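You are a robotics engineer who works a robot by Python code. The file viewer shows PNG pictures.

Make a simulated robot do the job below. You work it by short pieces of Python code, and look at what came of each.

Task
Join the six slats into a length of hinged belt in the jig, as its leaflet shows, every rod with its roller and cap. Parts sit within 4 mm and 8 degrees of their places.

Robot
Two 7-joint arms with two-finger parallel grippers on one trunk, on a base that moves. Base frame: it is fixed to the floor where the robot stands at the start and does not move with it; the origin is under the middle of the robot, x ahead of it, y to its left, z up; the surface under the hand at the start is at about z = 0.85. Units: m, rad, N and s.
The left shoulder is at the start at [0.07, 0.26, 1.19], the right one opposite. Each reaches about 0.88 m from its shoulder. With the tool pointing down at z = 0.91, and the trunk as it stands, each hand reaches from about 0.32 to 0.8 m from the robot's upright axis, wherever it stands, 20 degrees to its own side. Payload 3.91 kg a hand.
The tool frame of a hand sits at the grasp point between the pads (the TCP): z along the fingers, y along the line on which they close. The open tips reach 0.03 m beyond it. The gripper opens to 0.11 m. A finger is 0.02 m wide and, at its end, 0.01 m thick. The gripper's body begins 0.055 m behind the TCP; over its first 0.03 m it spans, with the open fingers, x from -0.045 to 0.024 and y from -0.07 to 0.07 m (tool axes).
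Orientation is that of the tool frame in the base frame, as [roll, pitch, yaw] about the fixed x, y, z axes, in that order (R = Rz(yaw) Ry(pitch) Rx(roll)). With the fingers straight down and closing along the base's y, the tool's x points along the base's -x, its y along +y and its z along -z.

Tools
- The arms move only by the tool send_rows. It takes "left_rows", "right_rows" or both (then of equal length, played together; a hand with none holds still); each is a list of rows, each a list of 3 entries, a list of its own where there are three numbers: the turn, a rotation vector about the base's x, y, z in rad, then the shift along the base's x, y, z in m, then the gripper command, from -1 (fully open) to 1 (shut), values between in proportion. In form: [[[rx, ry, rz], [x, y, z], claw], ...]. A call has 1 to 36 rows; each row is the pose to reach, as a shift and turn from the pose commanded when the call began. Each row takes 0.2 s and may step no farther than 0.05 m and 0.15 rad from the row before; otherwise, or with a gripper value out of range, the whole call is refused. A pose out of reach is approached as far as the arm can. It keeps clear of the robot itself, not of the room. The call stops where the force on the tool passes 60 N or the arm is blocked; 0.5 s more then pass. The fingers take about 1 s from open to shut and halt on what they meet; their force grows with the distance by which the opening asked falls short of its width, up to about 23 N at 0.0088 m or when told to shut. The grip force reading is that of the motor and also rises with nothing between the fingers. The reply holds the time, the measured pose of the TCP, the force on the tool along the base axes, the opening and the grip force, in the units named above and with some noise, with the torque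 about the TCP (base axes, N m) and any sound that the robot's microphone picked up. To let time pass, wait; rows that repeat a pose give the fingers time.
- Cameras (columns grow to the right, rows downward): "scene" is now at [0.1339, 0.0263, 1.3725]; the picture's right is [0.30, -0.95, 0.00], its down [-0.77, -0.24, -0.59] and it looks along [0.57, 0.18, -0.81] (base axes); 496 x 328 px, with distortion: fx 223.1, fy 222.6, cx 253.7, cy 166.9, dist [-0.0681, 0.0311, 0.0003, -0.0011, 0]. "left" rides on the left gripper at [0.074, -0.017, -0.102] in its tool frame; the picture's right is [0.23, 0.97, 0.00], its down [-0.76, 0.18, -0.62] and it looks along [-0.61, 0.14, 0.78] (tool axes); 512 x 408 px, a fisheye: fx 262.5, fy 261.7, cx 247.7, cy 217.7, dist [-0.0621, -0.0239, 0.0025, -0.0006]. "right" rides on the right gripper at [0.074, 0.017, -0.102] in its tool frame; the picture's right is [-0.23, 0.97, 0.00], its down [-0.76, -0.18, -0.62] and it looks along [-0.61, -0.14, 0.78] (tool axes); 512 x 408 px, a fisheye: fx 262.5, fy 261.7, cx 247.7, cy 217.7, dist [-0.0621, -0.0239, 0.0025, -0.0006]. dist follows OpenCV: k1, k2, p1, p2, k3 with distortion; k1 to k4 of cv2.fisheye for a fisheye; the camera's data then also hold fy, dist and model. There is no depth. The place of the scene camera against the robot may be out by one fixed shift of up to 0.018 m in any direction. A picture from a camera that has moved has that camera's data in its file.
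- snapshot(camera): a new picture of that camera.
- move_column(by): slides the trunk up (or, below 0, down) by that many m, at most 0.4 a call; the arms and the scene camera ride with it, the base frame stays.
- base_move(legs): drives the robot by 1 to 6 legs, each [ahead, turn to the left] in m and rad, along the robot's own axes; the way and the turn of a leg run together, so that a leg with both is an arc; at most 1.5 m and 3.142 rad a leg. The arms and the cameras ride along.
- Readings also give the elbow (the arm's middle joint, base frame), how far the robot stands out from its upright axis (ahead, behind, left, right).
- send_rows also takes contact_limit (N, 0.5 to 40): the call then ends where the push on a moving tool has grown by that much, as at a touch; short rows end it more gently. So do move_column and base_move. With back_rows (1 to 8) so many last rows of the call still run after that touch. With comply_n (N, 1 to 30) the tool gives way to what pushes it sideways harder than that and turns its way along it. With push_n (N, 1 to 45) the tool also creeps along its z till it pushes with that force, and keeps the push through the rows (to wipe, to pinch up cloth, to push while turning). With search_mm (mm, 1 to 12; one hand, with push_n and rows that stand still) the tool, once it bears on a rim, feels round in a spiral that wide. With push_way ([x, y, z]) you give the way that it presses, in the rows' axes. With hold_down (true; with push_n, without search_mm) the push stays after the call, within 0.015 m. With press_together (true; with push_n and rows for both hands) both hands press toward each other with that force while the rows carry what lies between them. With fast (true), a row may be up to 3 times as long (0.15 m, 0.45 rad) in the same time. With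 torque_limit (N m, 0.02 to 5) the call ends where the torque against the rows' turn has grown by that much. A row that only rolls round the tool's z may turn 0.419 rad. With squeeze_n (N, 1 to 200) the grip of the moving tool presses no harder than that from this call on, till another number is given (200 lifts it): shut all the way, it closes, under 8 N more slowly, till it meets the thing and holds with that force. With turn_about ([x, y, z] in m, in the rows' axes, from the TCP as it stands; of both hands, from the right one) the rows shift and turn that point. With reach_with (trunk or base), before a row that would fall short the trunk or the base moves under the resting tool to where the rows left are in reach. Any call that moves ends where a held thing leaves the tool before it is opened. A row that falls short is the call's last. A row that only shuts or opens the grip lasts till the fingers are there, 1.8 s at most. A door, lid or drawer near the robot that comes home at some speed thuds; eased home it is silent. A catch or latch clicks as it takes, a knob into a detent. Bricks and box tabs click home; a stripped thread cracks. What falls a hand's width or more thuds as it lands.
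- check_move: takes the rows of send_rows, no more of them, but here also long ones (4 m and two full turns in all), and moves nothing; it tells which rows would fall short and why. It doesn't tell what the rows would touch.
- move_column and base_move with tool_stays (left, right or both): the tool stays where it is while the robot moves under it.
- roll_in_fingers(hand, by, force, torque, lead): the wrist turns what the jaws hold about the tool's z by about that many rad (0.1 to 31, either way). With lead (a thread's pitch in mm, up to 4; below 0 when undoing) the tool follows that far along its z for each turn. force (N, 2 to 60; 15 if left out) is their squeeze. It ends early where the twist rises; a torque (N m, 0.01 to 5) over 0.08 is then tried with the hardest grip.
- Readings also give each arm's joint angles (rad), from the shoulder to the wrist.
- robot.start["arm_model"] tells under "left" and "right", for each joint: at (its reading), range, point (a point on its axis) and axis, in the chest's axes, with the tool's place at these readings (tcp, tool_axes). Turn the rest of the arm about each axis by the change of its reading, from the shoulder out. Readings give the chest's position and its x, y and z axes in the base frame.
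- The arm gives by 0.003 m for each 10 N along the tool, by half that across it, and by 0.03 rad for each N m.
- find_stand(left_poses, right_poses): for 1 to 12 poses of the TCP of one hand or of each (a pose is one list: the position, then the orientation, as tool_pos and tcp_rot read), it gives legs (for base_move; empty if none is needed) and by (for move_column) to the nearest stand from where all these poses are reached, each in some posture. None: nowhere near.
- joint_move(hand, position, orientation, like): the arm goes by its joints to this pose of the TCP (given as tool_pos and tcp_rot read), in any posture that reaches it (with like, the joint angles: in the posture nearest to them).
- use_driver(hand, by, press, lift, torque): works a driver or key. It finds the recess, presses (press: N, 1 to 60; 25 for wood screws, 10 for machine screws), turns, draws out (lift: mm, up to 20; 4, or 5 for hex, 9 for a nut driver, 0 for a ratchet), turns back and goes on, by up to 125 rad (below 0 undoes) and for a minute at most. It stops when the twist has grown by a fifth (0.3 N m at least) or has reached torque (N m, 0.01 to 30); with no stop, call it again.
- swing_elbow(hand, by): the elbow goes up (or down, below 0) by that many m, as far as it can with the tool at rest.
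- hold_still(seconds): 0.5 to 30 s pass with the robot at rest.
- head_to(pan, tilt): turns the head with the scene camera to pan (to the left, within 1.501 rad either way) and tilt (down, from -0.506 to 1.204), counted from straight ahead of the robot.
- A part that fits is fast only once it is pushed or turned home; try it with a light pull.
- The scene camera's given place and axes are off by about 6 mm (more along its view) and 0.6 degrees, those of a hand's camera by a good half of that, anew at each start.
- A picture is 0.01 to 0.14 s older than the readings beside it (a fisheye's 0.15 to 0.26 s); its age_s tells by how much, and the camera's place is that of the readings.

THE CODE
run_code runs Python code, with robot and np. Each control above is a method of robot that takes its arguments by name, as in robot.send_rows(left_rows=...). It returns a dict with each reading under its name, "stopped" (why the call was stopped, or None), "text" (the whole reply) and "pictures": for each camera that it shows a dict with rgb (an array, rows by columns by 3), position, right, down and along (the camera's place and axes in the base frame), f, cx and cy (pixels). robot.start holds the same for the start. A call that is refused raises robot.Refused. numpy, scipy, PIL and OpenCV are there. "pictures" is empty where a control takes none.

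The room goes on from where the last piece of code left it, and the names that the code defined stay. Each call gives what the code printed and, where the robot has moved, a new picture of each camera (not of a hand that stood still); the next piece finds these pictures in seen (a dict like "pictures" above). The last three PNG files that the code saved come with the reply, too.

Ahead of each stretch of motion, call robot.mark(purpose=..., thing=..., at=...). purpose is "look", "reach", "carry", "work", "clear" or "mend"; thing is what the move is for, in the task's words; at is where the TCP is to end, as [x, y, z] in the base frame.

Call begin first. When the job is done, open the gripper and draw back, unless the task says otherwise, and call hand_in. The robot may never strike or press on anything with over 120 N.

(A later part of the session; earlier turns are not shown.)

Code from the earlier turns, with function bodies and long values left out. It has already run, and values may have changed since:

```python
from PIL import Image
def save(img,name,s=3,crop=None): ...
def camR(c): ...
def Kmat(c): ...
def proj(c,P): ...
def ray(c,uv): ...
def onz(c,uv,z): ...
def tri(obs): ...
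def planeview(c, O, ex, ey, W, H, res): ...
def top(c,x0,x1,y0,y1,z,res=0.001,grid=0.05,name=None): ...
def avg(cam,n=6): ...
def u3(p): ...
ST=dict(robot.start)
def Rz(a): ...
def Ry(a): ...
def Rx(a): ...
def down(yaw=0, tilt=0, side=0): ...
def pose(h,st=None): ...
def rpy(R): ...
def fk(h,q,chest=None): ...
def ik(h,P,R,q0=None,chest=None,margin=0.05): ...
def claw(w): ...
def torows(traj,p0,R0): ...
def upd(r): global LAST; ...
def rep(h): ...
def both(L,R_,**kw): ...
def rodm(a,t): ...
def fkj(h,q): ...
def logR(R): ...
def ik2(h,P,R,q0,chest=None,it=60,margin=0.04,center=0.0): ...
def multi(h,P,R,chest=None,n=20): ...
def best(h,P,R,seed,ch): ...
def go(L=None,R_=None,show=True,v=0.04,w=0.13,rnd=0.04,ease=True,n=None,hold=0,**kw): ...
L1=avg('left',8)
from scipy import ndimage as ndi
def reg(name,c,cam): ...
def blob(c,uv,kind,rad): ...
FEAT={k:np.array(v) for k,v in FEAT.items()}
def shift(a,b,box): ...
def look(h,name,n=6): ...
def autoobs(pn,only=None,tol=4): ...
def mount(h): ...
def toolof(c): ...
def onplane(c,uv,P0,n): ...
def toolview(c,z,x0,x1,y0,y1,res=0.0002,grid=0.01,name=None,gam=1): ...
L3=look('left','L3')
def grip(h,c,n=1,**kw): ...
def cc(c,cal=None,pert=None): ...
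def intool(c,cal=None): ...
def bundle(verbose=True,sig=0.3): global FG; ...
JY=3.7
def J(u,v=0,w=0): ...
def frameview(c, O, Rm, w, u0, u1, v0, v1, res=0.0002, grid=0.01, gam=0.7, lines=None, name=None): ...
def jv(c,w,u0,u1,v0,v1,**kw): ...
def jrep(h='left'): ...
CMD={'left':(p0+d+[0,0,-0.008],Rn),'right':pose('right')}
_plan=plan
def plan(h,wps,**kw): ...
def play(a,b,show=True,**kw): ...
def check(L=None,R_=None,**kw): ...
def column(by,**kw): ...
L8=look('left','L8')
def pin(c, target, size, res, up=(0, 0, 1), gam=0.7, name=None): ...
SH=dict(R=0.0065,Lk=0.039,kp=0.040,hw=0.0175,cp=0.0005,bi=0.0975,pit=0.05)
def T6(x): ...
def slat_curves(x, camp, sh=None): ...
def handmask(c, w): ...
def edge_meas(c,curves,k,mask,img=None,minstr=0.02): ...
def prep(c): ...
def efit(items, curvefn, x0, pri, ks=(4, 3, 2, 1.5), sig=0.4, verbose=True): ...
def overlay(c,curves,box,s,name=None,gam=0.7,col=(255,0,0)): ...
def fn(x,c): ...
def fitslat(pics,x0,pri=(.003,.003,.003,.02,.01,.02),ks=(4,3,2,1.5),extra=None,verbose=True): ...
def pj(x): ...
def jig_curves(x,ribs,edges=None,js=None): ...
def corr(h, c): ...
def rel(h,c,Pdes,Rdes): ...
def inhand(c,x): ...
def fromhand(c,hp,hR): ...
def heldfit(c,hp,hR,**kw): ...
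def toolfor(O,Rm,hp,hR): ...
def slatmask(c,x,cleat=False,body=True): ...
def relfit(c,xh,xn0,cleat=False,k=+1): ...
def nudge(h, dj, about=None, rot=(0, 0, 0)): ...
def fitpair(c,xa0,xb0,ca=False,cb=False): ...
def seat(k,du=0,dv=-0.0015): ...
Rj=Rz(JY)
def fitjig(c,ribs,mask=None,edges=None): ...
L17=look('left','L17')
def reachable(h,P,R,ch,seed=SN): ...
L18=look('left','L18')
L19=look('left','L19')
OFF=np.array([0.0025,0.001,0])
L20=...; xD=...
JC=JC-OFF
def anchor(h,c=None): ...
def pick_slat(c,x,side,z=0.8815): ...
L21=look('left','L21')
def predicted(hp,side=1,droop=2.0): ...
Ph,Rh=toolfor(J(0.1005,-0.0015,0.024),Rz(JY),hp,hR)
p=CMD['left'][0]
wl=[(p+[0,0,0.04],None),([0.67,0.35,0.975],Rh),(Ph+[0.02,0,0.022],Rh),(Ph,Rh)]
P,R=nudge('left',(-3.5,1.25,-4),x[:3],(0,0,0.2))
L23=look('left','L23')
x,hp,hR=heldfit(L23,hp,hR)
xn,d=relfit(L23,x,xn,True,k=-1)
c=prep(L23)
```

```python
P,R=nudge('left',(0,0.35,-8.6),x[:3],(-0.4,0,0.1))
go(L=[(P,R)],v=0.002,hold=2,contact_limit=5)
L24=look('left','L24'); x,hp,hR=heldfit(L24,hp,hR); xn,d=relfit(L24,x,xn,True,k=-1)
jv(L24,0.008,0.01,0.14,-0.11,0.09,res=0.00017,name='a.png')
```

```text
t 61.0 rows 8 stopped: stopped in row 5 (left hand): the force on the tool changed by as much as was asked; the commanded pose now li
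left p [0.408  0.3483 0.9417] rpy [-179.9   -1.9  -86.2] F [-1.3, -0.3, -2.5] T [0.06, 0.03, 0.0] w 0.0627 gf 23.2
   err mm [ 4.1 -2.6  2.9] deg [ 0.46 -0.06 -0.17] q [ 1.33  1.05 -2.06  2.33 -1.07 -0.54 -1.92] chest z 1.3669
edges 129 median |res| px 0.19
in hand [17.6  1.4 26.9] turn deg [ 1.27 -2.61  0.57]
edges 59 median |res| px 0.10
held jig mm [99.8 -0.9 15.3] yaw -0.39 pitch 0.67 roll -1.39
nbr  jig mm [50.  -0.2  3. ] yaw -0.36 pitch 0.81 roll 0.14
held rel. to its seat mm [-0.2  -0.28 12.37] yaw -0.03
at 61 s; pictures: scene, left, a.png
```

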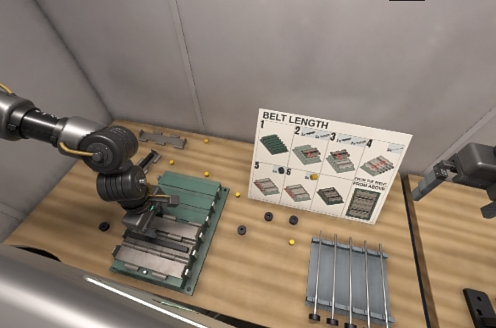

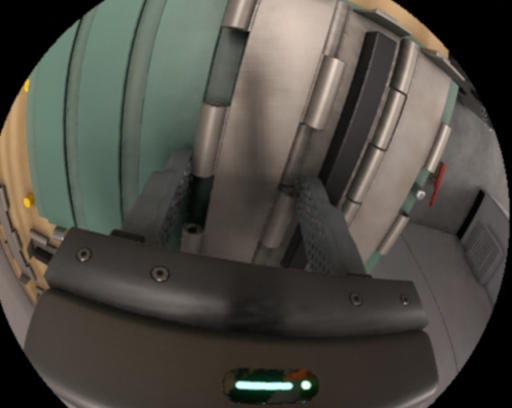

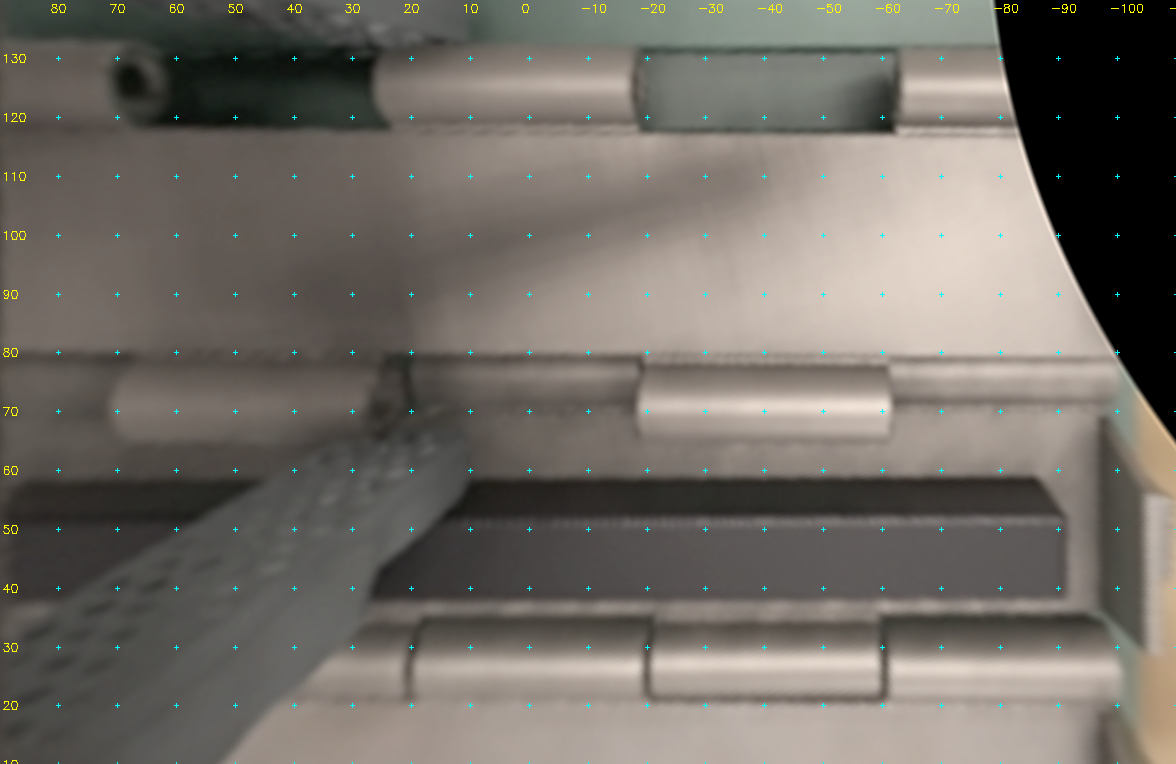

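```python
CLT=dict(hw=0.0068,h=0.017,hl=0.088)
def cleat_curves(x,camp,ct=None):
    ct=ct or CLT; O,Rm=T6(x); cl=Rm.T@(camp-O); out=[]; b=np.linspace(-0.084,0.084,40)
    for e in(-1,1):
        out.append(np.c_[np.full(40,e*ct['hw']),b,np.full(40,ct['h'])])
        out.append(np.c_[np.linspace(-0.004,0.004,5),np.full(5,e*ct['hl']),np.full(5,ct['h'])])
    if abs(cl[0])>0.03: out.append(np.c_[np.full(40,np.sign(cl[0])*ct['hw']),b,np.full(40,SH['cp'])])
    return [O+p@Rm.T for p in out]
its=[(prep(L1),handmask(L1,0.11)),(prep(L3),handmask(L3,0.03))]
def fn(x,c):
    xx=x[:6] if c['name']=='L1' else x[6:12]
    return slat_curves(xx,c['position'])+cleat_curves(xx,c['position'],dict(hw=x[12],h=x[13],hl=x[14]))
x0=[0.3906,0.052,0.8538,np.radians(177.2),0,0]
xx=efit(its,fn,x0+x0+[0.0068,0.018,0.087],[.002,.002,.002,.01,.005,.005]*2+[.001,.004,.003]); print(xx[12:]*1000)
CLT.update(hw=xx[12],h=xx[13],hl=xx[14])
ENDS=(1,2,4,5,7,8,12,13,15,16,20,21)
def fitcleat(c,x0,extra=0):
    def f(x,cam):
        cs=slat_curves(x,cam['position']); return [cs[i] for i in ENDS]+cleat_curves(x,cam['position'])
    return efit([(prep(c),handmask(c,ST['left_grip_width'])|extra)],f,x0,(.002,.002,.002,.01,.004,.004),ks=(3,2,1.5,1))
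for c,ex in((L18,0),(L19,0),(L24,slatmask(L24,x))):
    xn2=fitcleat(c,seat(1,0.0005,-0.001),ex); print(c['name'],pj(xn2))
print('held',pj(x))
xj=fitjig(L24,[3,4,5],slatmask(L24,x),edges=[(3,-1),(3,1),(4,1),(4,-1)])
c=prep(L24); overlay(c,cleat_curves(xn2,c['position'])+slat_curves(x,c['position'])+jig_curves(xj,[3,4]),(60,0,450,270),4,'a.png')
```

```text
edges 531 median |res| px 0.20
[ 7.0743 15.1932 88.2219]
edges 159 median |res| px 0.18
L18 jig mm [50.9 -1.6  1.9] yaw 0.11 pitch 0.47 roll -2.10
edges 174 median |res| px 0.20
L19 jig mm [53.8 -0.6  3. ] yaw -0.17 pitch 0.33 roll 0.42
edges 129 median |res| px 0.16
L24 jig mm [49.9 -0.2  1.5] yaw 0.10 pitch 0.34 roll -3.03
held jig mm [99.8 -0.9 15.3] yaw -0.39 pitch 0.67 roll -1.39
edges 68 median |res| px 0.16
jig jig mm [ 1.4  1.2 -8.5] yaw -0.12 pitch 0.10 roll -2.12
at 61 s; pictures: a.png
```

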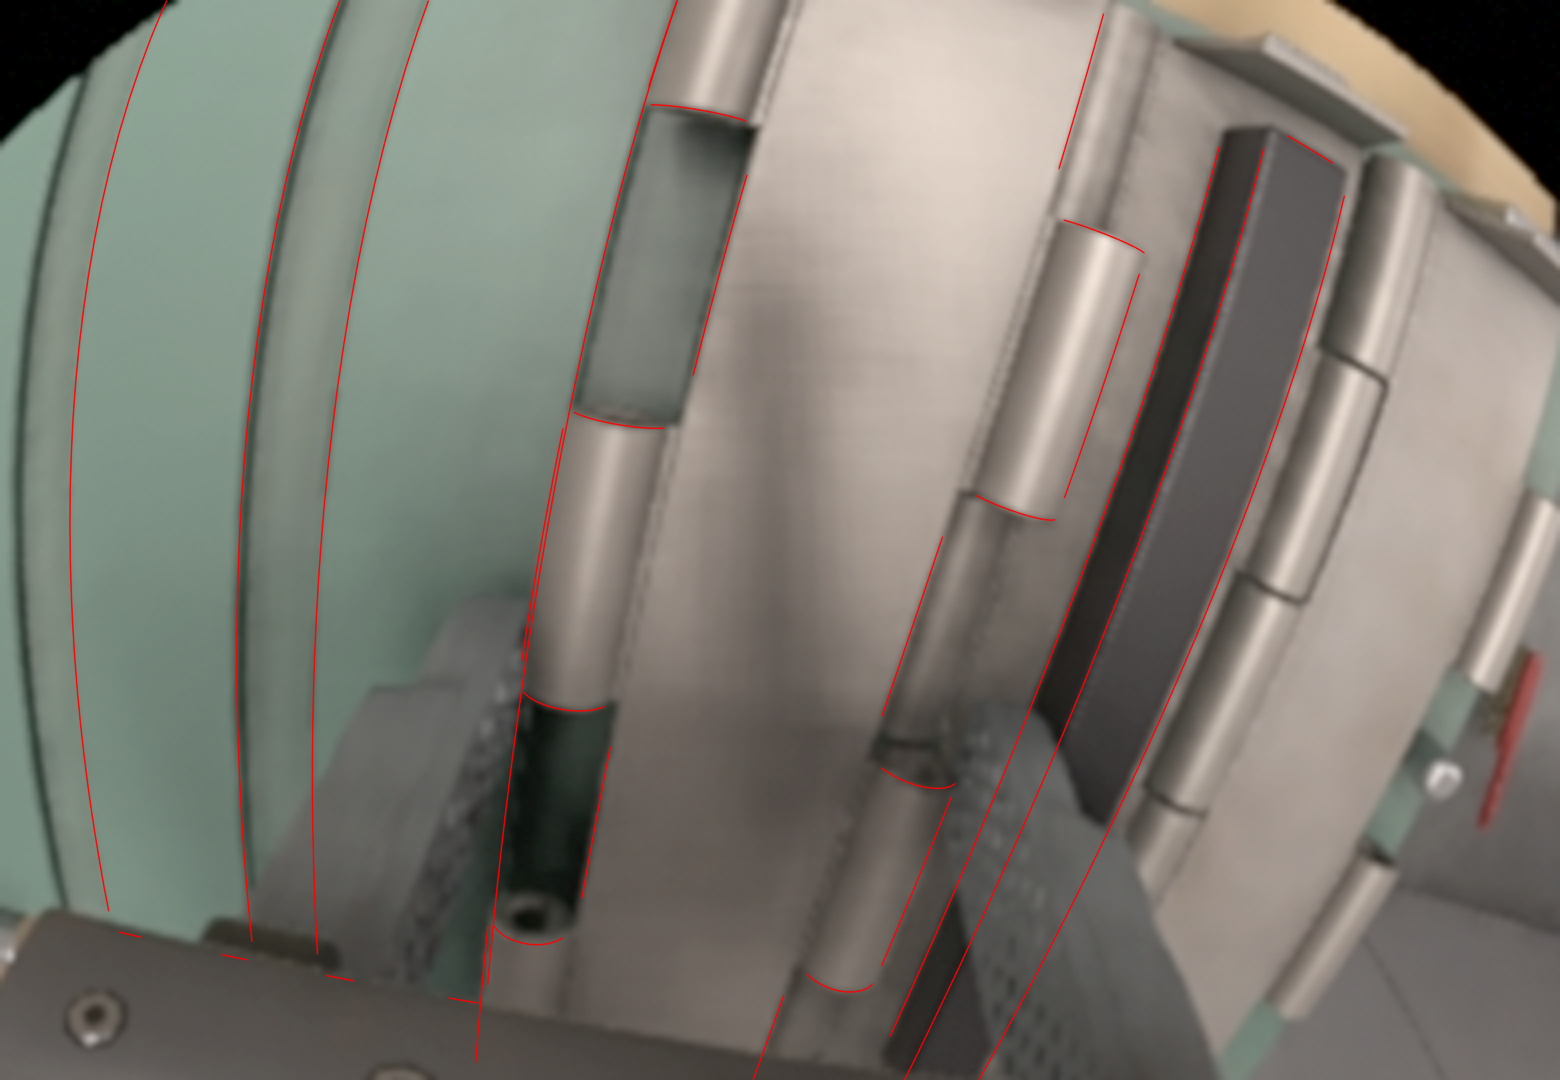

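```python
def efit(items,curvefn,x0,pri,ks=(4,3,2,1.5),sig=0.6,verbose=True):
    x0=np.array(x0,float); x=x0.copy(); pri=np.array(pri,float)
    for k in ks:
        M=[edge_meas(c,curvefn(x,c),k,m) for c,m in items]
        def raw(z):
            xx=x0+z*pri
            return np.concatenate([(((proj(c,np.concatenate(curvefn(xx,c)))-U)*N).sum(1))[w>0] for (c,_),(U,N,w) in zip(items,M)])
        W=np.concatenate([w[w>0] for _,_,w in M]); z=(x-x0)/pri; sc=max(0.35,0.3*k)
        for it in range(5):
            r=raw(z); Jm=np.stack([(raw(z+np.eye(len(z))[i]*0.01)-r)/0.01 for i in range(len(z))],1) if it in(0,2) else Jm
            wt=W**2/(1+(r/sc)**2)/sig**2/3
            z=z-np.linalg.solve(Jm.T@(wt[:,None]*Jm)+np.eye(len(z)),Jm.T@(wt*r)+z)
        x=x0+z*pri
    r=raw(z)
    if verbose: print('  edges',len(r),'med px %.2f'%np.median(np.abs(r)))
    return x
def seat(k,du=0,dv=-0.001): return np.r_[J(0.05*k+du,dv,0.0035),np.radians(JY),0.005,0]
def fitcleat(c,x0,extra=0):
    def f(x,cam):
        cs=slat_curves(x,cam['position']); return [cs[i] for i in ENDS]+cleat_curves(x,cam['position'])
    return efit([(prep(c),handmask(c,ST['left_grip_width'])|extra)],f,x0,(.002,.002,.001,.01,.003,.002),ks=(3,2,1.5,1))
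def fitjig(c,ribs,mask=None,edges=None,x0=None):
    m=handmask(c,ST[c['cam']+'_grip_width'] if c['cam']!='scene' else 0)|(mask if mask is not None else 0)
    x=efit([(prep(c),m)],lambda x,cam: jig_curves(x,ribs,edges),np.r_[JC,np.radians(JY),0,0] if x0 is None else x0,(.002,.002,.0007,.005,.002,.001),ks=(2.5,1.5,1,1)); print('jig',pj(x)); return x
for c,ex in((L8,0),(L18,0),(L24,slatmask(L24,x))):
    xn2=fitcleat(c,seat(1,0.0005),ex); print(c['name'],'F',pj(xn2))
    fitjig(c,[3,4,5],slatmask(c,x) if c is L24 else None,edges=[(3,1),(4,1),(3,-1),(4,-1)])
xh=fitslat([(L24,0.0627)],np.r_[x[:2],0.9417-0.0275,x[3],x[4],-0.006],pri=(.002,.002,.001,.01,.01,.004)); print('held',pj(xh))
```

```text
edges 125 med px 0.30
L8 F jig mm [50.7 -1.2  3.1] yaw -0.26 pitch 0.32 roll 0.01
  edges 89 med px 0.13
jig jig mm [0.  1.  0.4] yaw -0.10 pitch 0.03 roll -0.01
  edges 159 med px 0.27
L18 F jig mm [50.4 -1.6  2.7] yaw 0.12 pitch 0.26 roll -0.00
  edges 119 med px 0.13
jig jig mm [-0.3 -0.  -0. ] yaw -0.03 pitch 0.01 roll -0.00
  edges 111 med px 0.21
L24 F jig mm [50.1 -0.2  2.4] yaw 0.08 pitch 0.32 roll 0.00
  edges 67 med px 0.32
jig jig mm [ 0.5  1.8 -0. ] yaw 0.01 pitch 0.02 roll -0.00
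  edges 133 med px 0.24
held jig mm [99.8 -0.9 14.9] yaw -0.39 pitch 0.54 roll -0.38
at 61 s; pictures: none, as the robot has not moved
```

```python
P1,R=nudge('left',(0.2,1.3,0.5)); P2,_=nudge('left',(0.2,1.3,-4.0))
play([(P1,R,1.0)]*2+_plan('left',[(P2,R)],p0=P1,R0=R,v=0.0015)+[(P2,R,1.0)]*2,None)
L25=look('left','L25'); x,hp,hR=heldfit(L25,hp,hR); print(pj(x)); xn=fitcleat(L25,seat(1,0.0005),slatmask(L25,x)); print(pj(xn))
jv(L25,0.008,0.01,0.14,-0.11,0.09,res=0.00017,name='a.png')
```

```text
t 63.4 rows 9 stopped: None
left p [0.4063 0.3492 0.9386] rpy [-180.    -2.1  -86.1] F [1.4, 0.8, -2.3] T [0.04, 0.02, 0.0] w 0.0627 gf 22.8
   err mm [-1.8 -0.4  0.9] deg [-0.12  0.05  0.06] q [ 1.32  1.05 -2.06  2.33 -1.06 -0.55 -1.93] chest z 1.367
  edges 128 med px 0.24
in hand [17.7  1.5 26.8] turn deg [ 1.26 -2.53  0.61]
jig mm [98.1 -3.  11.5] yaw -0.44 pitch 0.58 roll -1.26
  edges 112 med px 0.24
jig mm [48.8 -2.6  2.7] yaw 0.05 pitch 0.32 roll 0.00
at 64 s; pictures: scene, left, a.png
```

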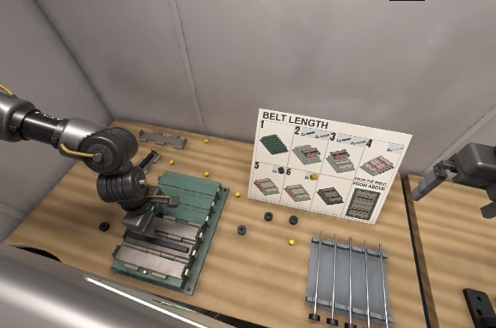

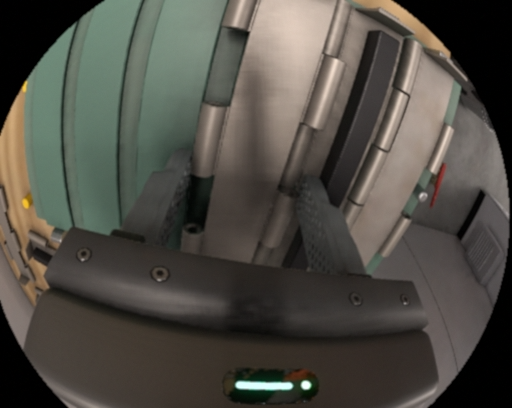

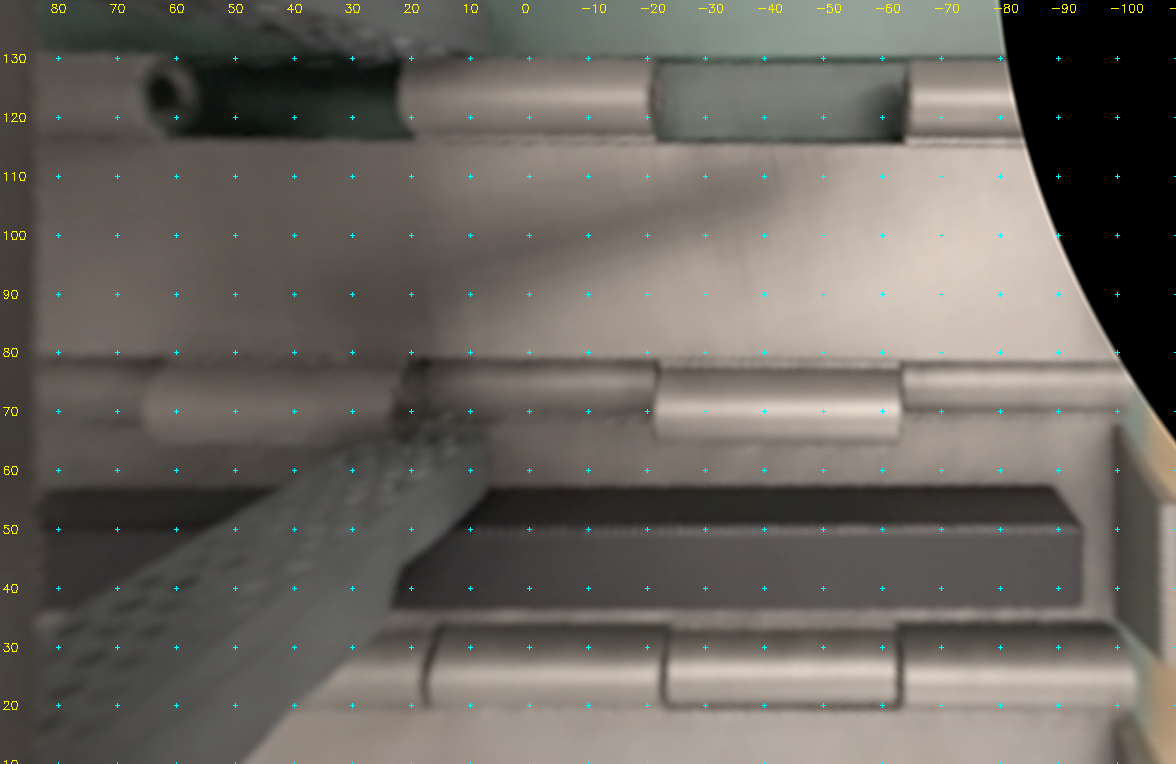

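```python
robot.mark(purpose='clear',thing='plain slat',at=[0.42,0.349,0.99])
P,R=nudge('left',(1.2,0,-0.3))
play([(P,R,1.0)]*2+[(P,R,claw(0.0648))]*4,None)
L26=look('left','L26')
def hinge_img(c,us,res=0.00015,name='a.png',w=0.009,v0=-0.11,v1=0.11,hw=0.014):
    im=np.vstack([jv(c,w,u-hw,u+hw,v0,v1,res=res,grid=0.01) for u in us])
    if name: Image.fromarray(im).save(name)
    return im
def hinge_off(c,u0,w=0.009,show=True):
    # compares the brightness profiles across neighbouring knuckles; returns far slat minus near slat, mm
    o=cc(c); g=np.sqrt(c['rgb'].astype(np.float32).mean(-1)); us=np.arange(-0.011,0.011,0.0001); mk=handmask(c,ST[c['cam']+'_grip_width']) if c['cam']!='scene' else np.zeros(g.shape,np.uint8)
    def prof(v0,v1):
        P=JC+np.stack(np.broadcast_arrays(u0+us[:,None],np.linspace(v0,v1,12)[None,:],w),-1)@Rz(JY).T; uv=proj(o,P)
        if (uv<2).any() or (uv[...,0]>g.shape[1]-3).any() or (uv[...,1]>g.shape[0]-3).any() or mk[uv[...,1].astype(int),uv[...,0].astype(int)][60:160].any(): return None
        return ndi.map_coordinates(g,[uv[...,1],uv[...,0]],order=3).mean(1)
    out={}
    for vj,sg in ((-0.061,1),(-0.021,-1),(0.019,1),(0.059,-1)):
        A,B=prof(vj-0.014,vj-0.005),prof(vj+0.005,vj+0.014)
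        if A is None or B is None: continue
        i=60+np.argmax(ndi.gaussian_filter1d(A+B,8)[60:160]); i=int(np.clip(i,65,155)); sl=slice(i-35,i+35)
        sc=[np.corrcoef(np.roll(A,s//2)[sl],np.roll(B,s//2-s)[sl])[0,1] for s in range(-30,31)]; s=int(np.argmax(sc))-30
        out[round(vj*1000)]=(round(sg*s*0.1,1),round(max(sc),2))
    if show: print('hinge %d: far minus near mm'%round(u0*1000),out)
    return out
hinge_img(L26,[0.075,0.025]); hinge_off(L26,0.075); hinge_off(L26,0.025); hinge_off(L17,0.025); hinge_off(L18,0.025)
xn=fitcleat(L26,seat(1,0.0005)); print('F',pj(xn))
def fitseated(c,k,x0=None,far_free=True,extra=0):
    def f(x,cam):
        cs=slat_curves(x,cam['position']); return [cs[i] for i in ENDS+((0,3,6,9,10) if far_free else ())]
    return efit([(prep(c),handmask(c,ST['left_grip_width'])|extra)],f,seat(k) if x0 is None else x0,(.002,.002,.001,.01,.003,.002),ks=(4,3,2,1.5,1))
x3=fitseated(L26,2); print('D',pj(x3))
```

```text
t 65.0 rows 6 stopped: None
left p [0.4063 0.3498 0.94  ] rpy [179.9  -1.9 -86. ] F [-0.9, 0.2, -0.3] T [-0.01, 0.01, -0.01] w 0.0649 gf 0.2
   err mm [-3.   0.1  2.6] deg [-0.02  0.24  0.16] q [ 1.32  1.05 -2.06  2.32 -1.06 -0.54 -1.93] chest z 1.367
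hinge 75: far minus near mm {-61: (1.5, np.float64(1.0)), -21: (1.5, np.float64(1.0)), 59: (1.6, np.float64(1.0))}
hinge 25: far minus near mm {-61: (-0.5, np.float64(1.0)), -21: (-0.5, np.float64(1.0))}
hinge 25: far minus near mm {-61: (0.2, np.float64(1.0)), -21: (0.0, np.float64(1.0)), 19: (-1.9, np.float64(0.96)), 59: (-1.0, np.float64(1.0))}
hinge 25: far minus near mm {-61: (1.2, np.float64(1.0)), -21: (0.7, np.float64(0.98)), 19: (0.3, np.float64(0.99)), 59: (0.8, np.float64(1.0))}
  edges 141 med px 0.29
F jig mm [50.2 -1.3  1.9] yaw -0.15 pitch 0.31 roll 0.00
  edges 104 med px 0.30
D jig mm [102.4  -0.8   2.4] yaw -0.09 pitch 0.29 roll 0.01
at 65 s; pictures: scene, a.png
```

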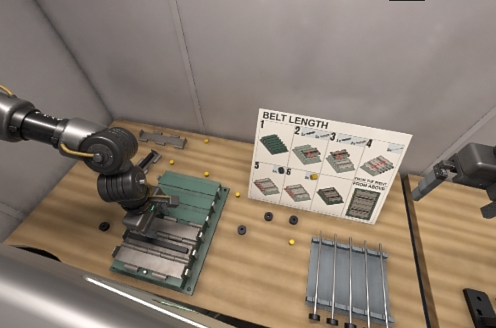

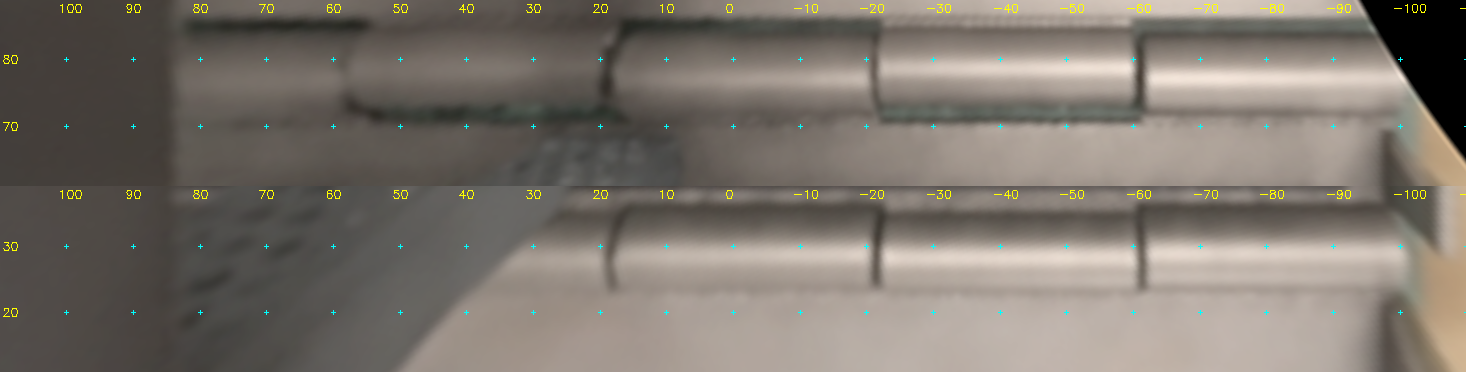

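```python
pt,Rt=toolof(L26); print('tips mid',Rj.T@(pt+Rt@[0,0.0012,0.03]-JC)*1000)
robot.mark(purpose='work',thing='third slat, to line up its knuckles',at=[0.4065,0.35,0.938])
P,R=nudge('left',(0.5,0,-2.0))
play([(P,R,claw(0.0648))]+[(P,R,claw(0.056))]*4,None,squeeze_n=4)
L27=look('left','L27'); hinge_off(L27,0.076); hinge_off(L27,0.026); hinge_img(L27,[0.075,0.025])
xn=fitcleat(L27,seat(1,0.0005)); print('F',pj(xn)); x3=fitseated(L27,2); print('D',pj(x3))
xj=fitjig(L27,[3,4,5],None,edges=[(3,1),(4,1),(3,-1),(4,-1)])
```

```text
tips mid [101.0285  16.6703   6.7463]
t 66.7 rows 5 stopped: None
left p [0.4063 0.3501 0.9395] rpy [-180.    -2.3  -86.1] F [-1.6, 0.6, 4.5] T [0.06, 0.08, 0.04] w 0.0611 gf 4.8
   err mm [-3.5  0.4  4.1] deg [-0.4   0.03  0.06] q [ 1.32  1.06 -2.05  2.31 -1.05 -0.54 -1.95] chest z 1.3677
hinge 76: far minus near mm {-61: (0.3, np.float64(1.0)), -21: (0.0, np.float64(1.0)), 59: (-0.4, np.float64(1.0))}
hinge 26: far minus near mm {-61: (0.4, np.float64(1.0)), -21: (0.6, np.float64(1.0))}
  edges 133 med px 0.28
F jig mm [48.9 -1.6  3.4] yaw -0.35 pitch 0.31 roll 0.00
  edges 105 med px 0.22
D jig mm [99.6 -1.1  3.4] yaw -0.02 pitch 0.27 roll 0.00
  edges 72 med px 0.36
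jig jig mm [ 0.5  0.9 -0.2] yaw 0.05 pitch 0.02 roll 0.00
at 67 s; pictures: scene, left, a.png
```

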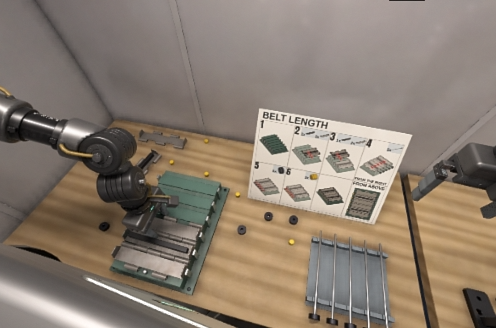

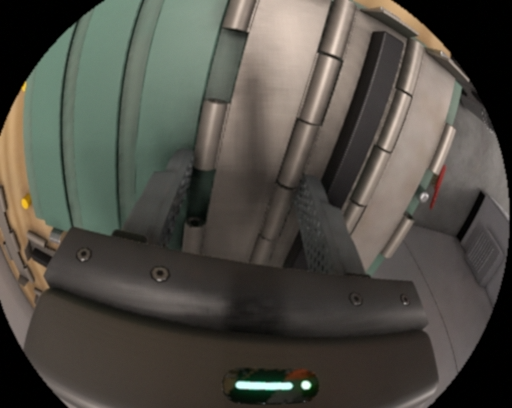

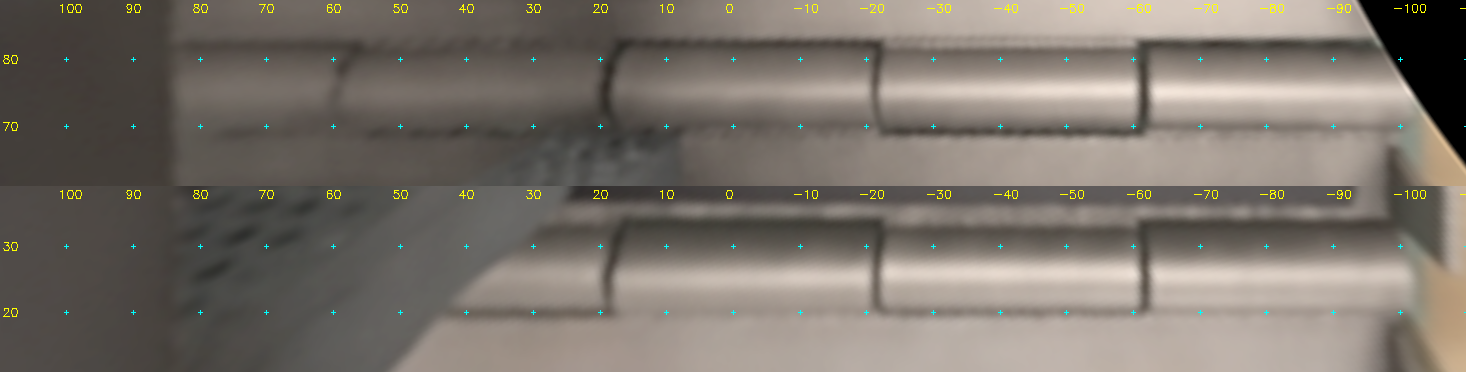

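```python
BX=0.117
for z in (1.22,1.25,1.28):
    print(z,[reachable('left',P,R,[BX,0,z]) for P,R in (([0.605,0.715,0.882],down(181)),([0.748,0.542,0.882],down(274)),(J(0.15,-0.02,0.075),down(274)),(J(0.2,0,0.08),down(274)))])
def release_up(w,du=0,up=0.03):
    P,R=nudge('left',(du,0,1.5)); 
    return [(P,R,claw(w))]*2+_plan('left',[(P+[0,0,up],R,claw(w))],p0=P,R0=R,c0=claw(w),v=0.015,ease=False,n=3)
robot.mark(purpose='clear',thing='plain slat',at=[0.41,0.35,0.98])
tr=release_up(0.0626)
p,R,c_=tr[-1]
tr+=_plan('left',[(p+[0.01,0.01,0.04],R,claw(0.07)),([0.57,0.66,1.025],down(165),claw(0.08)),([0.605,0.715,1.02],down(181),claw(0.08))],p0=p,R0=R,c0=c_)
print(robot.check_move(left_rows=torows(tr,*CMD['left']))['text'],len(tr))
```

```text
1.22 ['0.000/m0.25', '0.000/m0.24', '0.016/m0.04', '0.000/m0.17']
1.25 ['0.000/m0.32', '0.000/m0.17', '0.008/m0.04', '0.000/m0.20']
1.28 ['0.000/m0.35', '0.000/m0.08', '0.000/m0.04', '0.000/m0.22']
every row is in reach 20
at 67 s; pictures: scene
```

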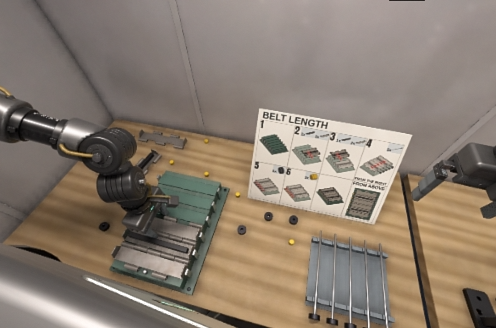

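```python
print([reachable('left',[0.605,0.715,0.882],down(181),[BX,0,z]) for z in (1.31,1.34,1.367)])
tr=release_up(0.0626); p,R,c_=tr[-1]
tr+=_plan('left',[(p+[0.01,0.01,0.025],R,claw(0.07)),([0.575,0.66,0.985],down(168),claw(0.08)),([0.605,0.715,0.925],down(181),claw(0.08))],p0=p,R0=R,c0=c_)
rows=torows(tr+[(np.array([0.605,0.715,0.88]),down(181),claw(0.08))],*CMD['left'])
print(robot.check_move(left_rows=rows)['text'],len(tr))
```

```text
['0.000/m0.26', '0.000/m0.15', '0.002/m0.04']
every row is in reach 20
at 67 s; pictures: scene
```

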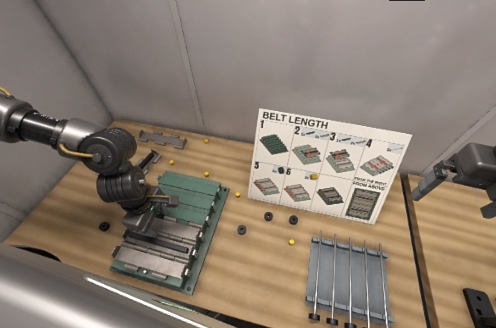

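```python
tr=release_up(0.0626); p,R,c_=tr[-1]
tr+=_plan('left',[(p+[0.01,0.01,0.025],R,claw(0.07)),([0.607,0.715,0.998],down(181),claw(0.08))],p0=p,R0=R,c0=c_)
play(tr[:5],None,squeeze_n=200,show=False) if False else None
robot.mark(purpose='reach',thing='far-left plain slat',at=[0.605,0.715,0.882])
play(tr,None,squeeze_n=200)
column(-0.072); r=robot.hold_still(seconds=0.5); upd(r); rep('left')
L28=look('left','L28'); xB=fitslat([(L28,0.08)],[0.625,0.7155,0.855,np.radians(-89),0,0],ks=(8,6,4,3,2,1.5),pri=(.005,.005,.002,.03,.005,.005)); print(xB[:3],np.degrees(xB[3:]))
c=prep(L28); overlay(c,slat_curves(xB,c['position']),(100,0,400,270),3,'a.png')
```

```text
t 71.2 rows 19 stopped: None
left p [0.602  0.7148 0.9999] rpy [179.9  -0.1   1.3] F [-0.1, 1.5, 0.3] T [-0.02, 0.0, 0.04] w 0.0791 gf 0.1
   err mm [-5.  -0.2  1.9] deg [-0.09 -0.12  0.26] q [ 1.44  0.92 -2.07  0.48 -1.19  0.48 -1.88] chest z 1.3653
t 72.6 column stopped None chest [0.1157, 0.0007, 1.2931]
left p [0.6024 0.7153 0.9291] rpy [-180.    -0.1    1.3] F [-0.1, -0.2, 0.4] T [-0.01, 0.0, -0.03] w 0.0791 gf 0.1
  edges 209 med px 0.18
[0.6187 0.7154 0.8539] [-87.9311  -0.0474  -0.0026]
at 73 s; pictures: scene, right, left, a.png
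```

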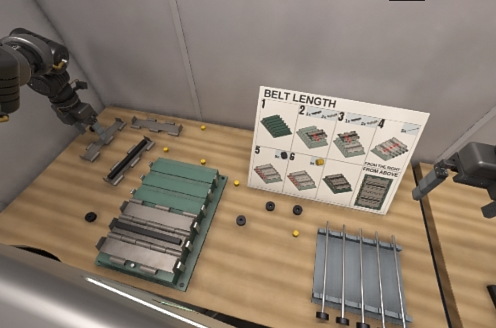

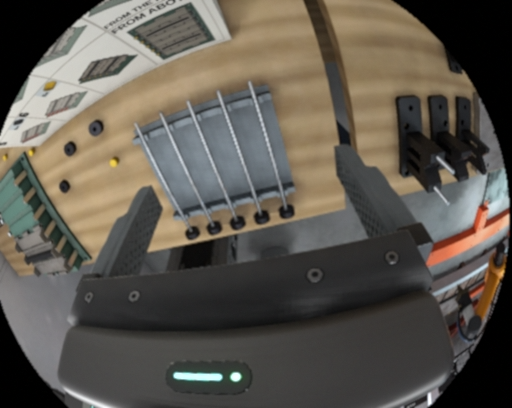

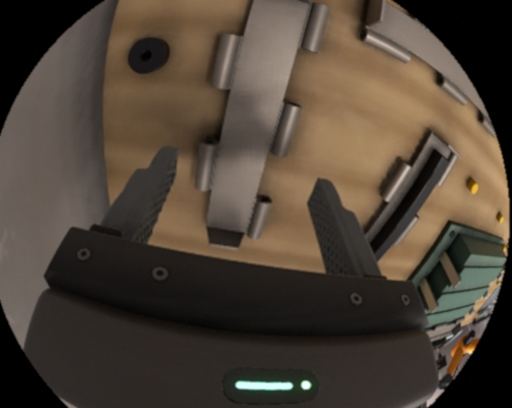

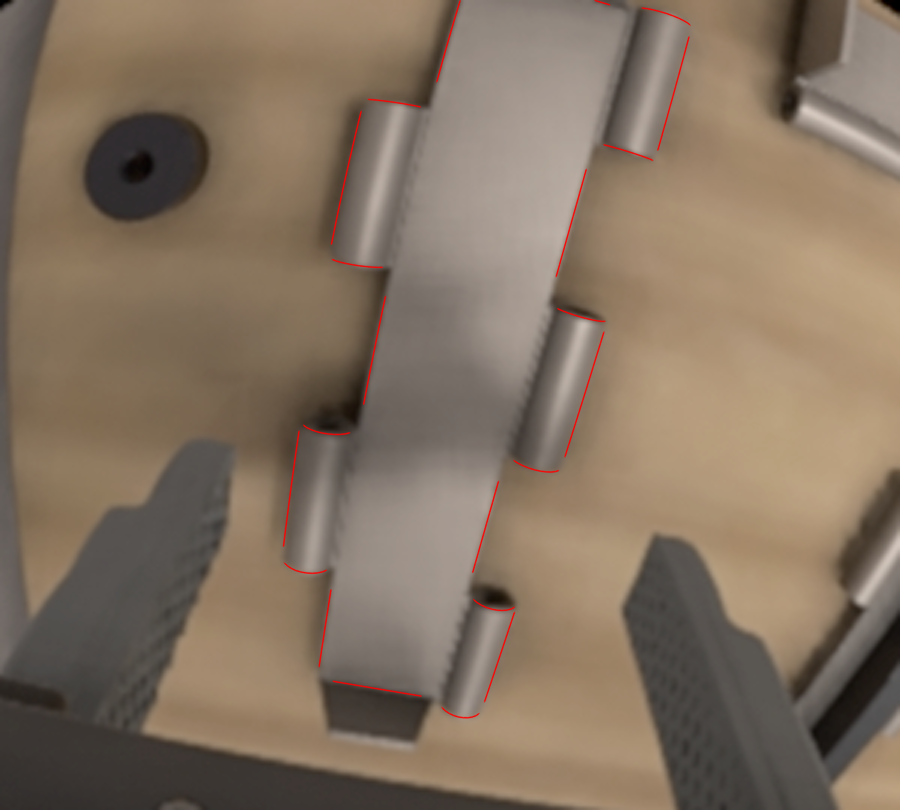

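```python
b_=blob(L28,(149,55),'rol',20); FEAT['r5']=onz(cc(L28),b_[1],0.8545); print('r5',FEAT['r5'],b_)
anchor('left',L28)
pick_slat(L28,xB,-1,z=0.8822)
L29=look('left','L29'); x=fitslat([(L29,ST['left_grip_width'])],xB); hp,hR=inhand(L29,x); print('in hand',hp*1000)
```

```text
r5 [0.6553 0.7954 0.8545] (np.float64(1.3926657067940973), array([147.6206,  54.8082]), np.float64(19.218130533454563))
t 74.6 rows 5 stopped: None
left p [0.6011 0.7145 0.8813] rpy [180.   -0.2   2.2] F [0.0, 0.4, 0.0] T [-0.01, -0.02, 0.05] w 0.0742 gf 0.0
   err mm [ 1.6 -0.9 -0.9] deg [-0.03 -0.23  0.17] q [ 1.33  0.86 -2.16  0.39 -1.04  0.62 -1.78] chest z 1.293
t 75.6 stopped None
left p [0.6011 0.7149 0.8812] rpy [180.   -0.2   2.2] F [0.6, -0.1, 0.5] T [0.09, -0.09, 0.02] w 0.0626 gf 23.1
  edges 156 med px 0.28
in hand [19.4107  1.2742 27.2069]
at 76 s; pictures: scene, left
```

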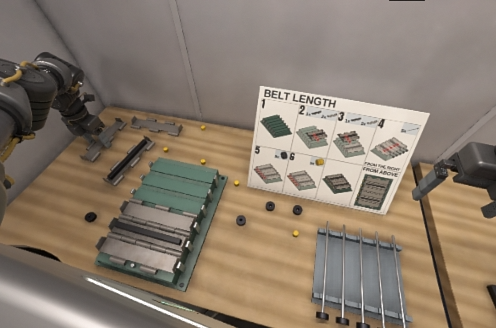

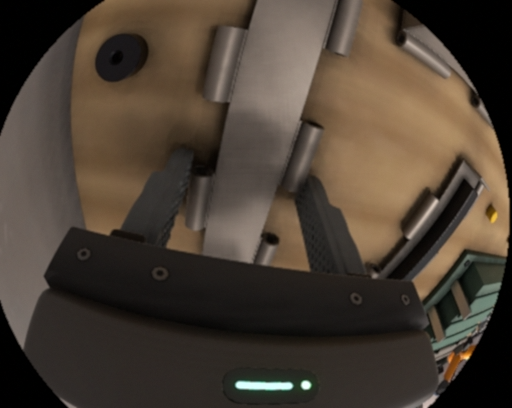

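```python
hp,hR=predicted(hp,-1,2.3)
robot.mark(purpose='carry',thing='plain slat to the fourth bed of the jig',at=J(0.15,-0.02,0.037).tolist())
Ph,Rh=toolfor(J(0.1485,-0.0015,0.025),Rz(JY),hp,hR)
p=CMD['left'][0]
wl=[(p+[0,0,0.04],None),([0.585,0.63,0.97],down(190)),(Ph+[0.025,0.04,0.024],Rh),(Ph,Rh)]
def fitplain(c,x0,extra=0,far_free=False):
    def f(x,cam):
        cs=slat_curves(x,cam['position']); return [cs[i] for i in ENDS+((0,3,6,9,10) if far_free else ())]
    return efit([(prep(c),handmask(c,ST['left_grip_width'])|extra)],f,x0,(.002,.002,.001,.01,.003,.002),ks=(4,3,2,1.5,1))
def relrep(xh,xn,k=-1):
    On,Rn=T6(xn); d=Rz(np.degrees(xn[3])).T@(xh[:3]-On)+np.array([k*0.05,0,0]); print('held',pj(xh)); print('nbr ',pj(xn)); print('rel mm',(d*1000).round(2),'yaw %.2f'%np.degrees(xh[3]-xn[3])); return d
if check(L=wl):
    go(L=wl,hold=3,rnd=0.02,v=0.04)
    L30=look('left','L30'); x,hp,hR=heldfit(L30,hp,hR,ks=(5,4,3,2,1.5),pri=(.002,.002,.002,.02,.01,.005)); xn=fitplain(L30,seat(2),slatmask(L30,x),True); d=relrep(x,xn)
    c=prep(L30); overlay(c,slat_curves(x,c['position'])+slat_curves(xn,c['position']),(50,0,380,270),4,'a.png')
```

```text
18 rows: every row is in reach
t 80.1 rows 21 stopped: None
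left p [0.4579 0.3094 0.9533] rpy [180.   -2.5  93.9] F [-0.2, -0.3, -3.1] T [-0.1, 0.02, 0.02] w 0.0626 gf 23.2
   err mm [ 2.4 -3.6 -0.1] deg [ 0.22 -0.02  0.15] q [ 1.66  0.81 -2.09  2.42 -1.25 -0.3   1.62] chest z 1.2957
  edges 149 med px 0.35
in hand [19.4  1.4 27.6] turn deg [-0.04 -1.14 -0.23]
  edges 31 med px 0.37
held jig mm [150.8  -4.8  27.2] yaw 0.43 pitch 1.36 roll -0.18
nbr  jig mm [101.6  -5.1   4. ] yaw -0.05 pitch 0.29 roll -0.00
rel mm [-0.77  0.41 23.2 ] yaw 0.48
at 80 s; pictures: scene, left, a.png
```

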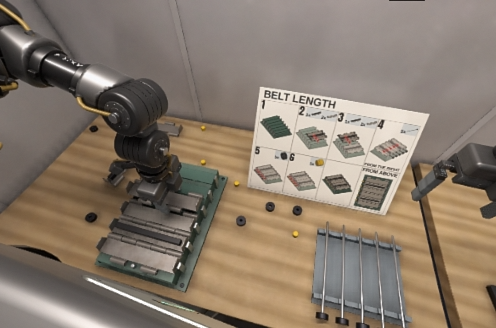

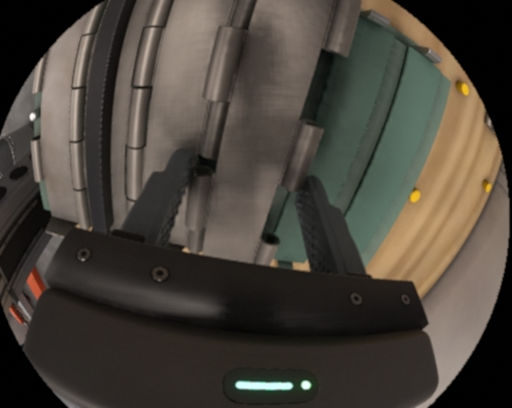

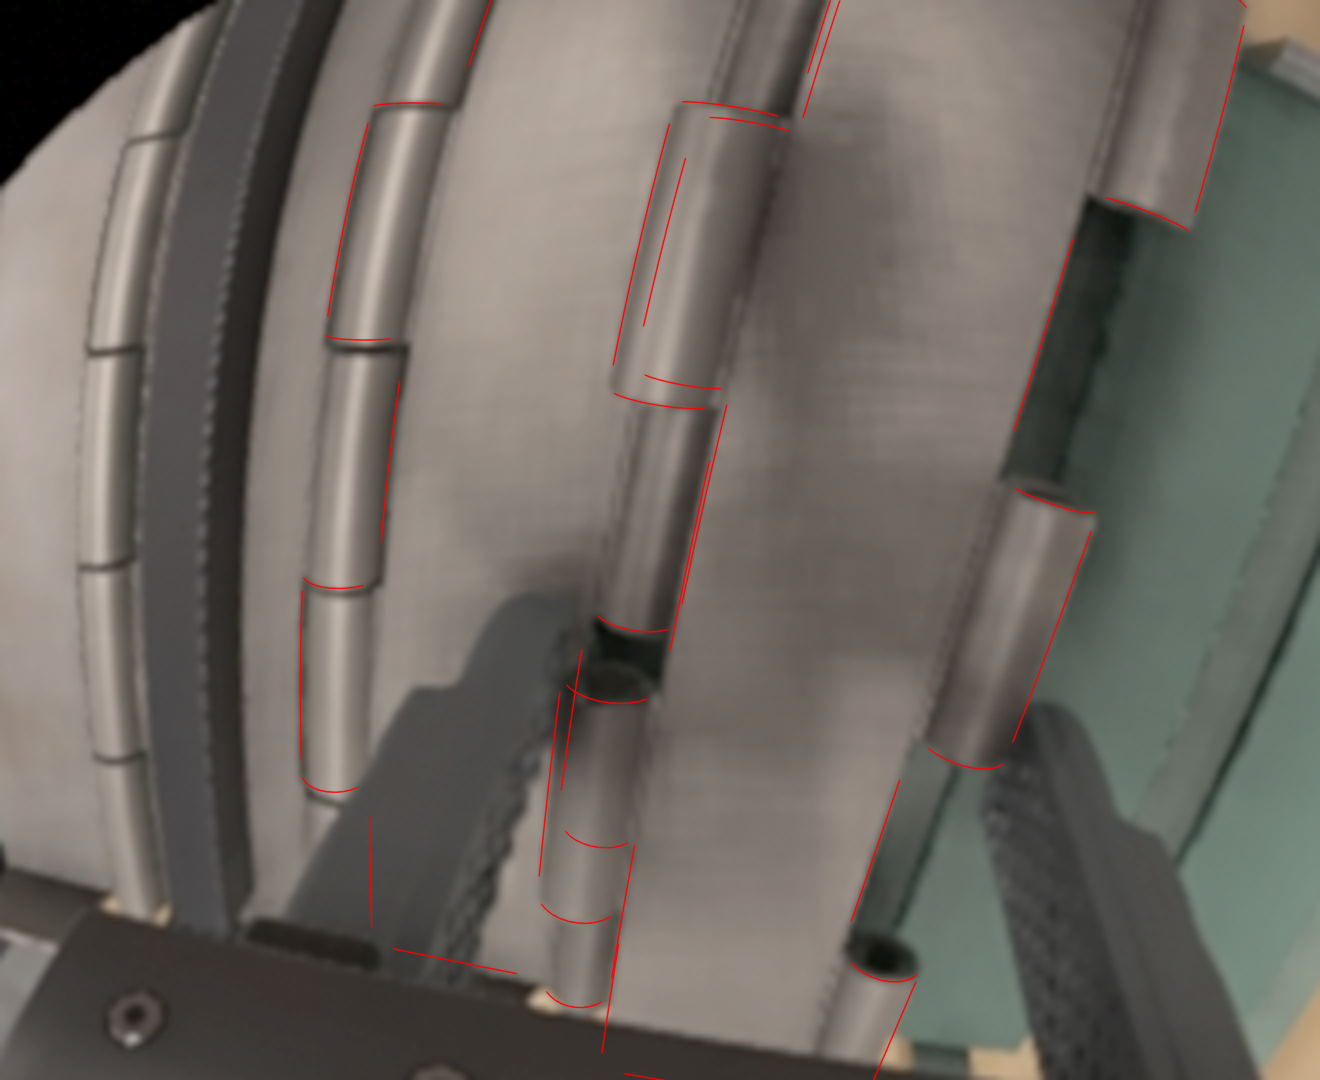

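```python
def camj(c): return Rz(JY).T@(cc(c)['position']-JC)
def vprofile(c,u,w,vs,du=0.0015):
    o=cc(c); g=np.sqrt(c['rgb'].astype(np.float32)); P=JC+np.stack(np.broadcast_arrays(u+np.linspace(-du,du,5)[None,:],vs[:,None],w),-1)@Rz(JY).T; uv=proj(o,P)
    return np.stack([ndi.map_coordinates(g[...,i],[uv[...,1],uv[...,0]],order=3,mode='nearest').mean(1) for i in range(3)],-1)
def junctions(c,u,v0=-0.002,which=(-0.06,-0.02,0.02,0.06),w=0.0102):
    out=[]
    for vj in which:
        vs=v0+vj+np.arange(-0.005,0.005,0.00005); p=vprofile(c,u,w,vs,0.002).mean(1); d=ndi.gaussian_filter1d(p,8,order=2); i=np.argmax(d[10:-10])+10; out.append(round((vs[i]-vj)*1000,2))
    return out
print(camj(L30)*1000,'junction offsets hinge2',junctions(L30,0.0765,-0.004),'hinge1',junctions(L30,0.026,-0.004))
print('L27',camj(L27)*1000,junctions(L27,0.075),junctions(L27,0.026))
jv(L30,0.0102,0.06,0.19,-0.085,0.1,res=0.00015,name='a.png')
```

```text
[134.9553  39.6777 155.8124] junction offsets hinge2 [np.float64(-6.85), np.float64(-6.65), np.float64(-6.3), np.float64(-6.15)] hinge1 [np.float64(-7.25), np.float64(-6.85), np.float64(-6.55), np.float64(-6.25)]
L27 [114.9376 -47.4154 139.2066] [np.float64(-1.5), np.float64(-1.55), np.float64(-1.55), np.float64(-1.5)] [np.float64(-1.65), np.float64(-1.7), np.float64(-1.9), np.float64(-3.65)]
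at 80 s; pictures: a.png
```

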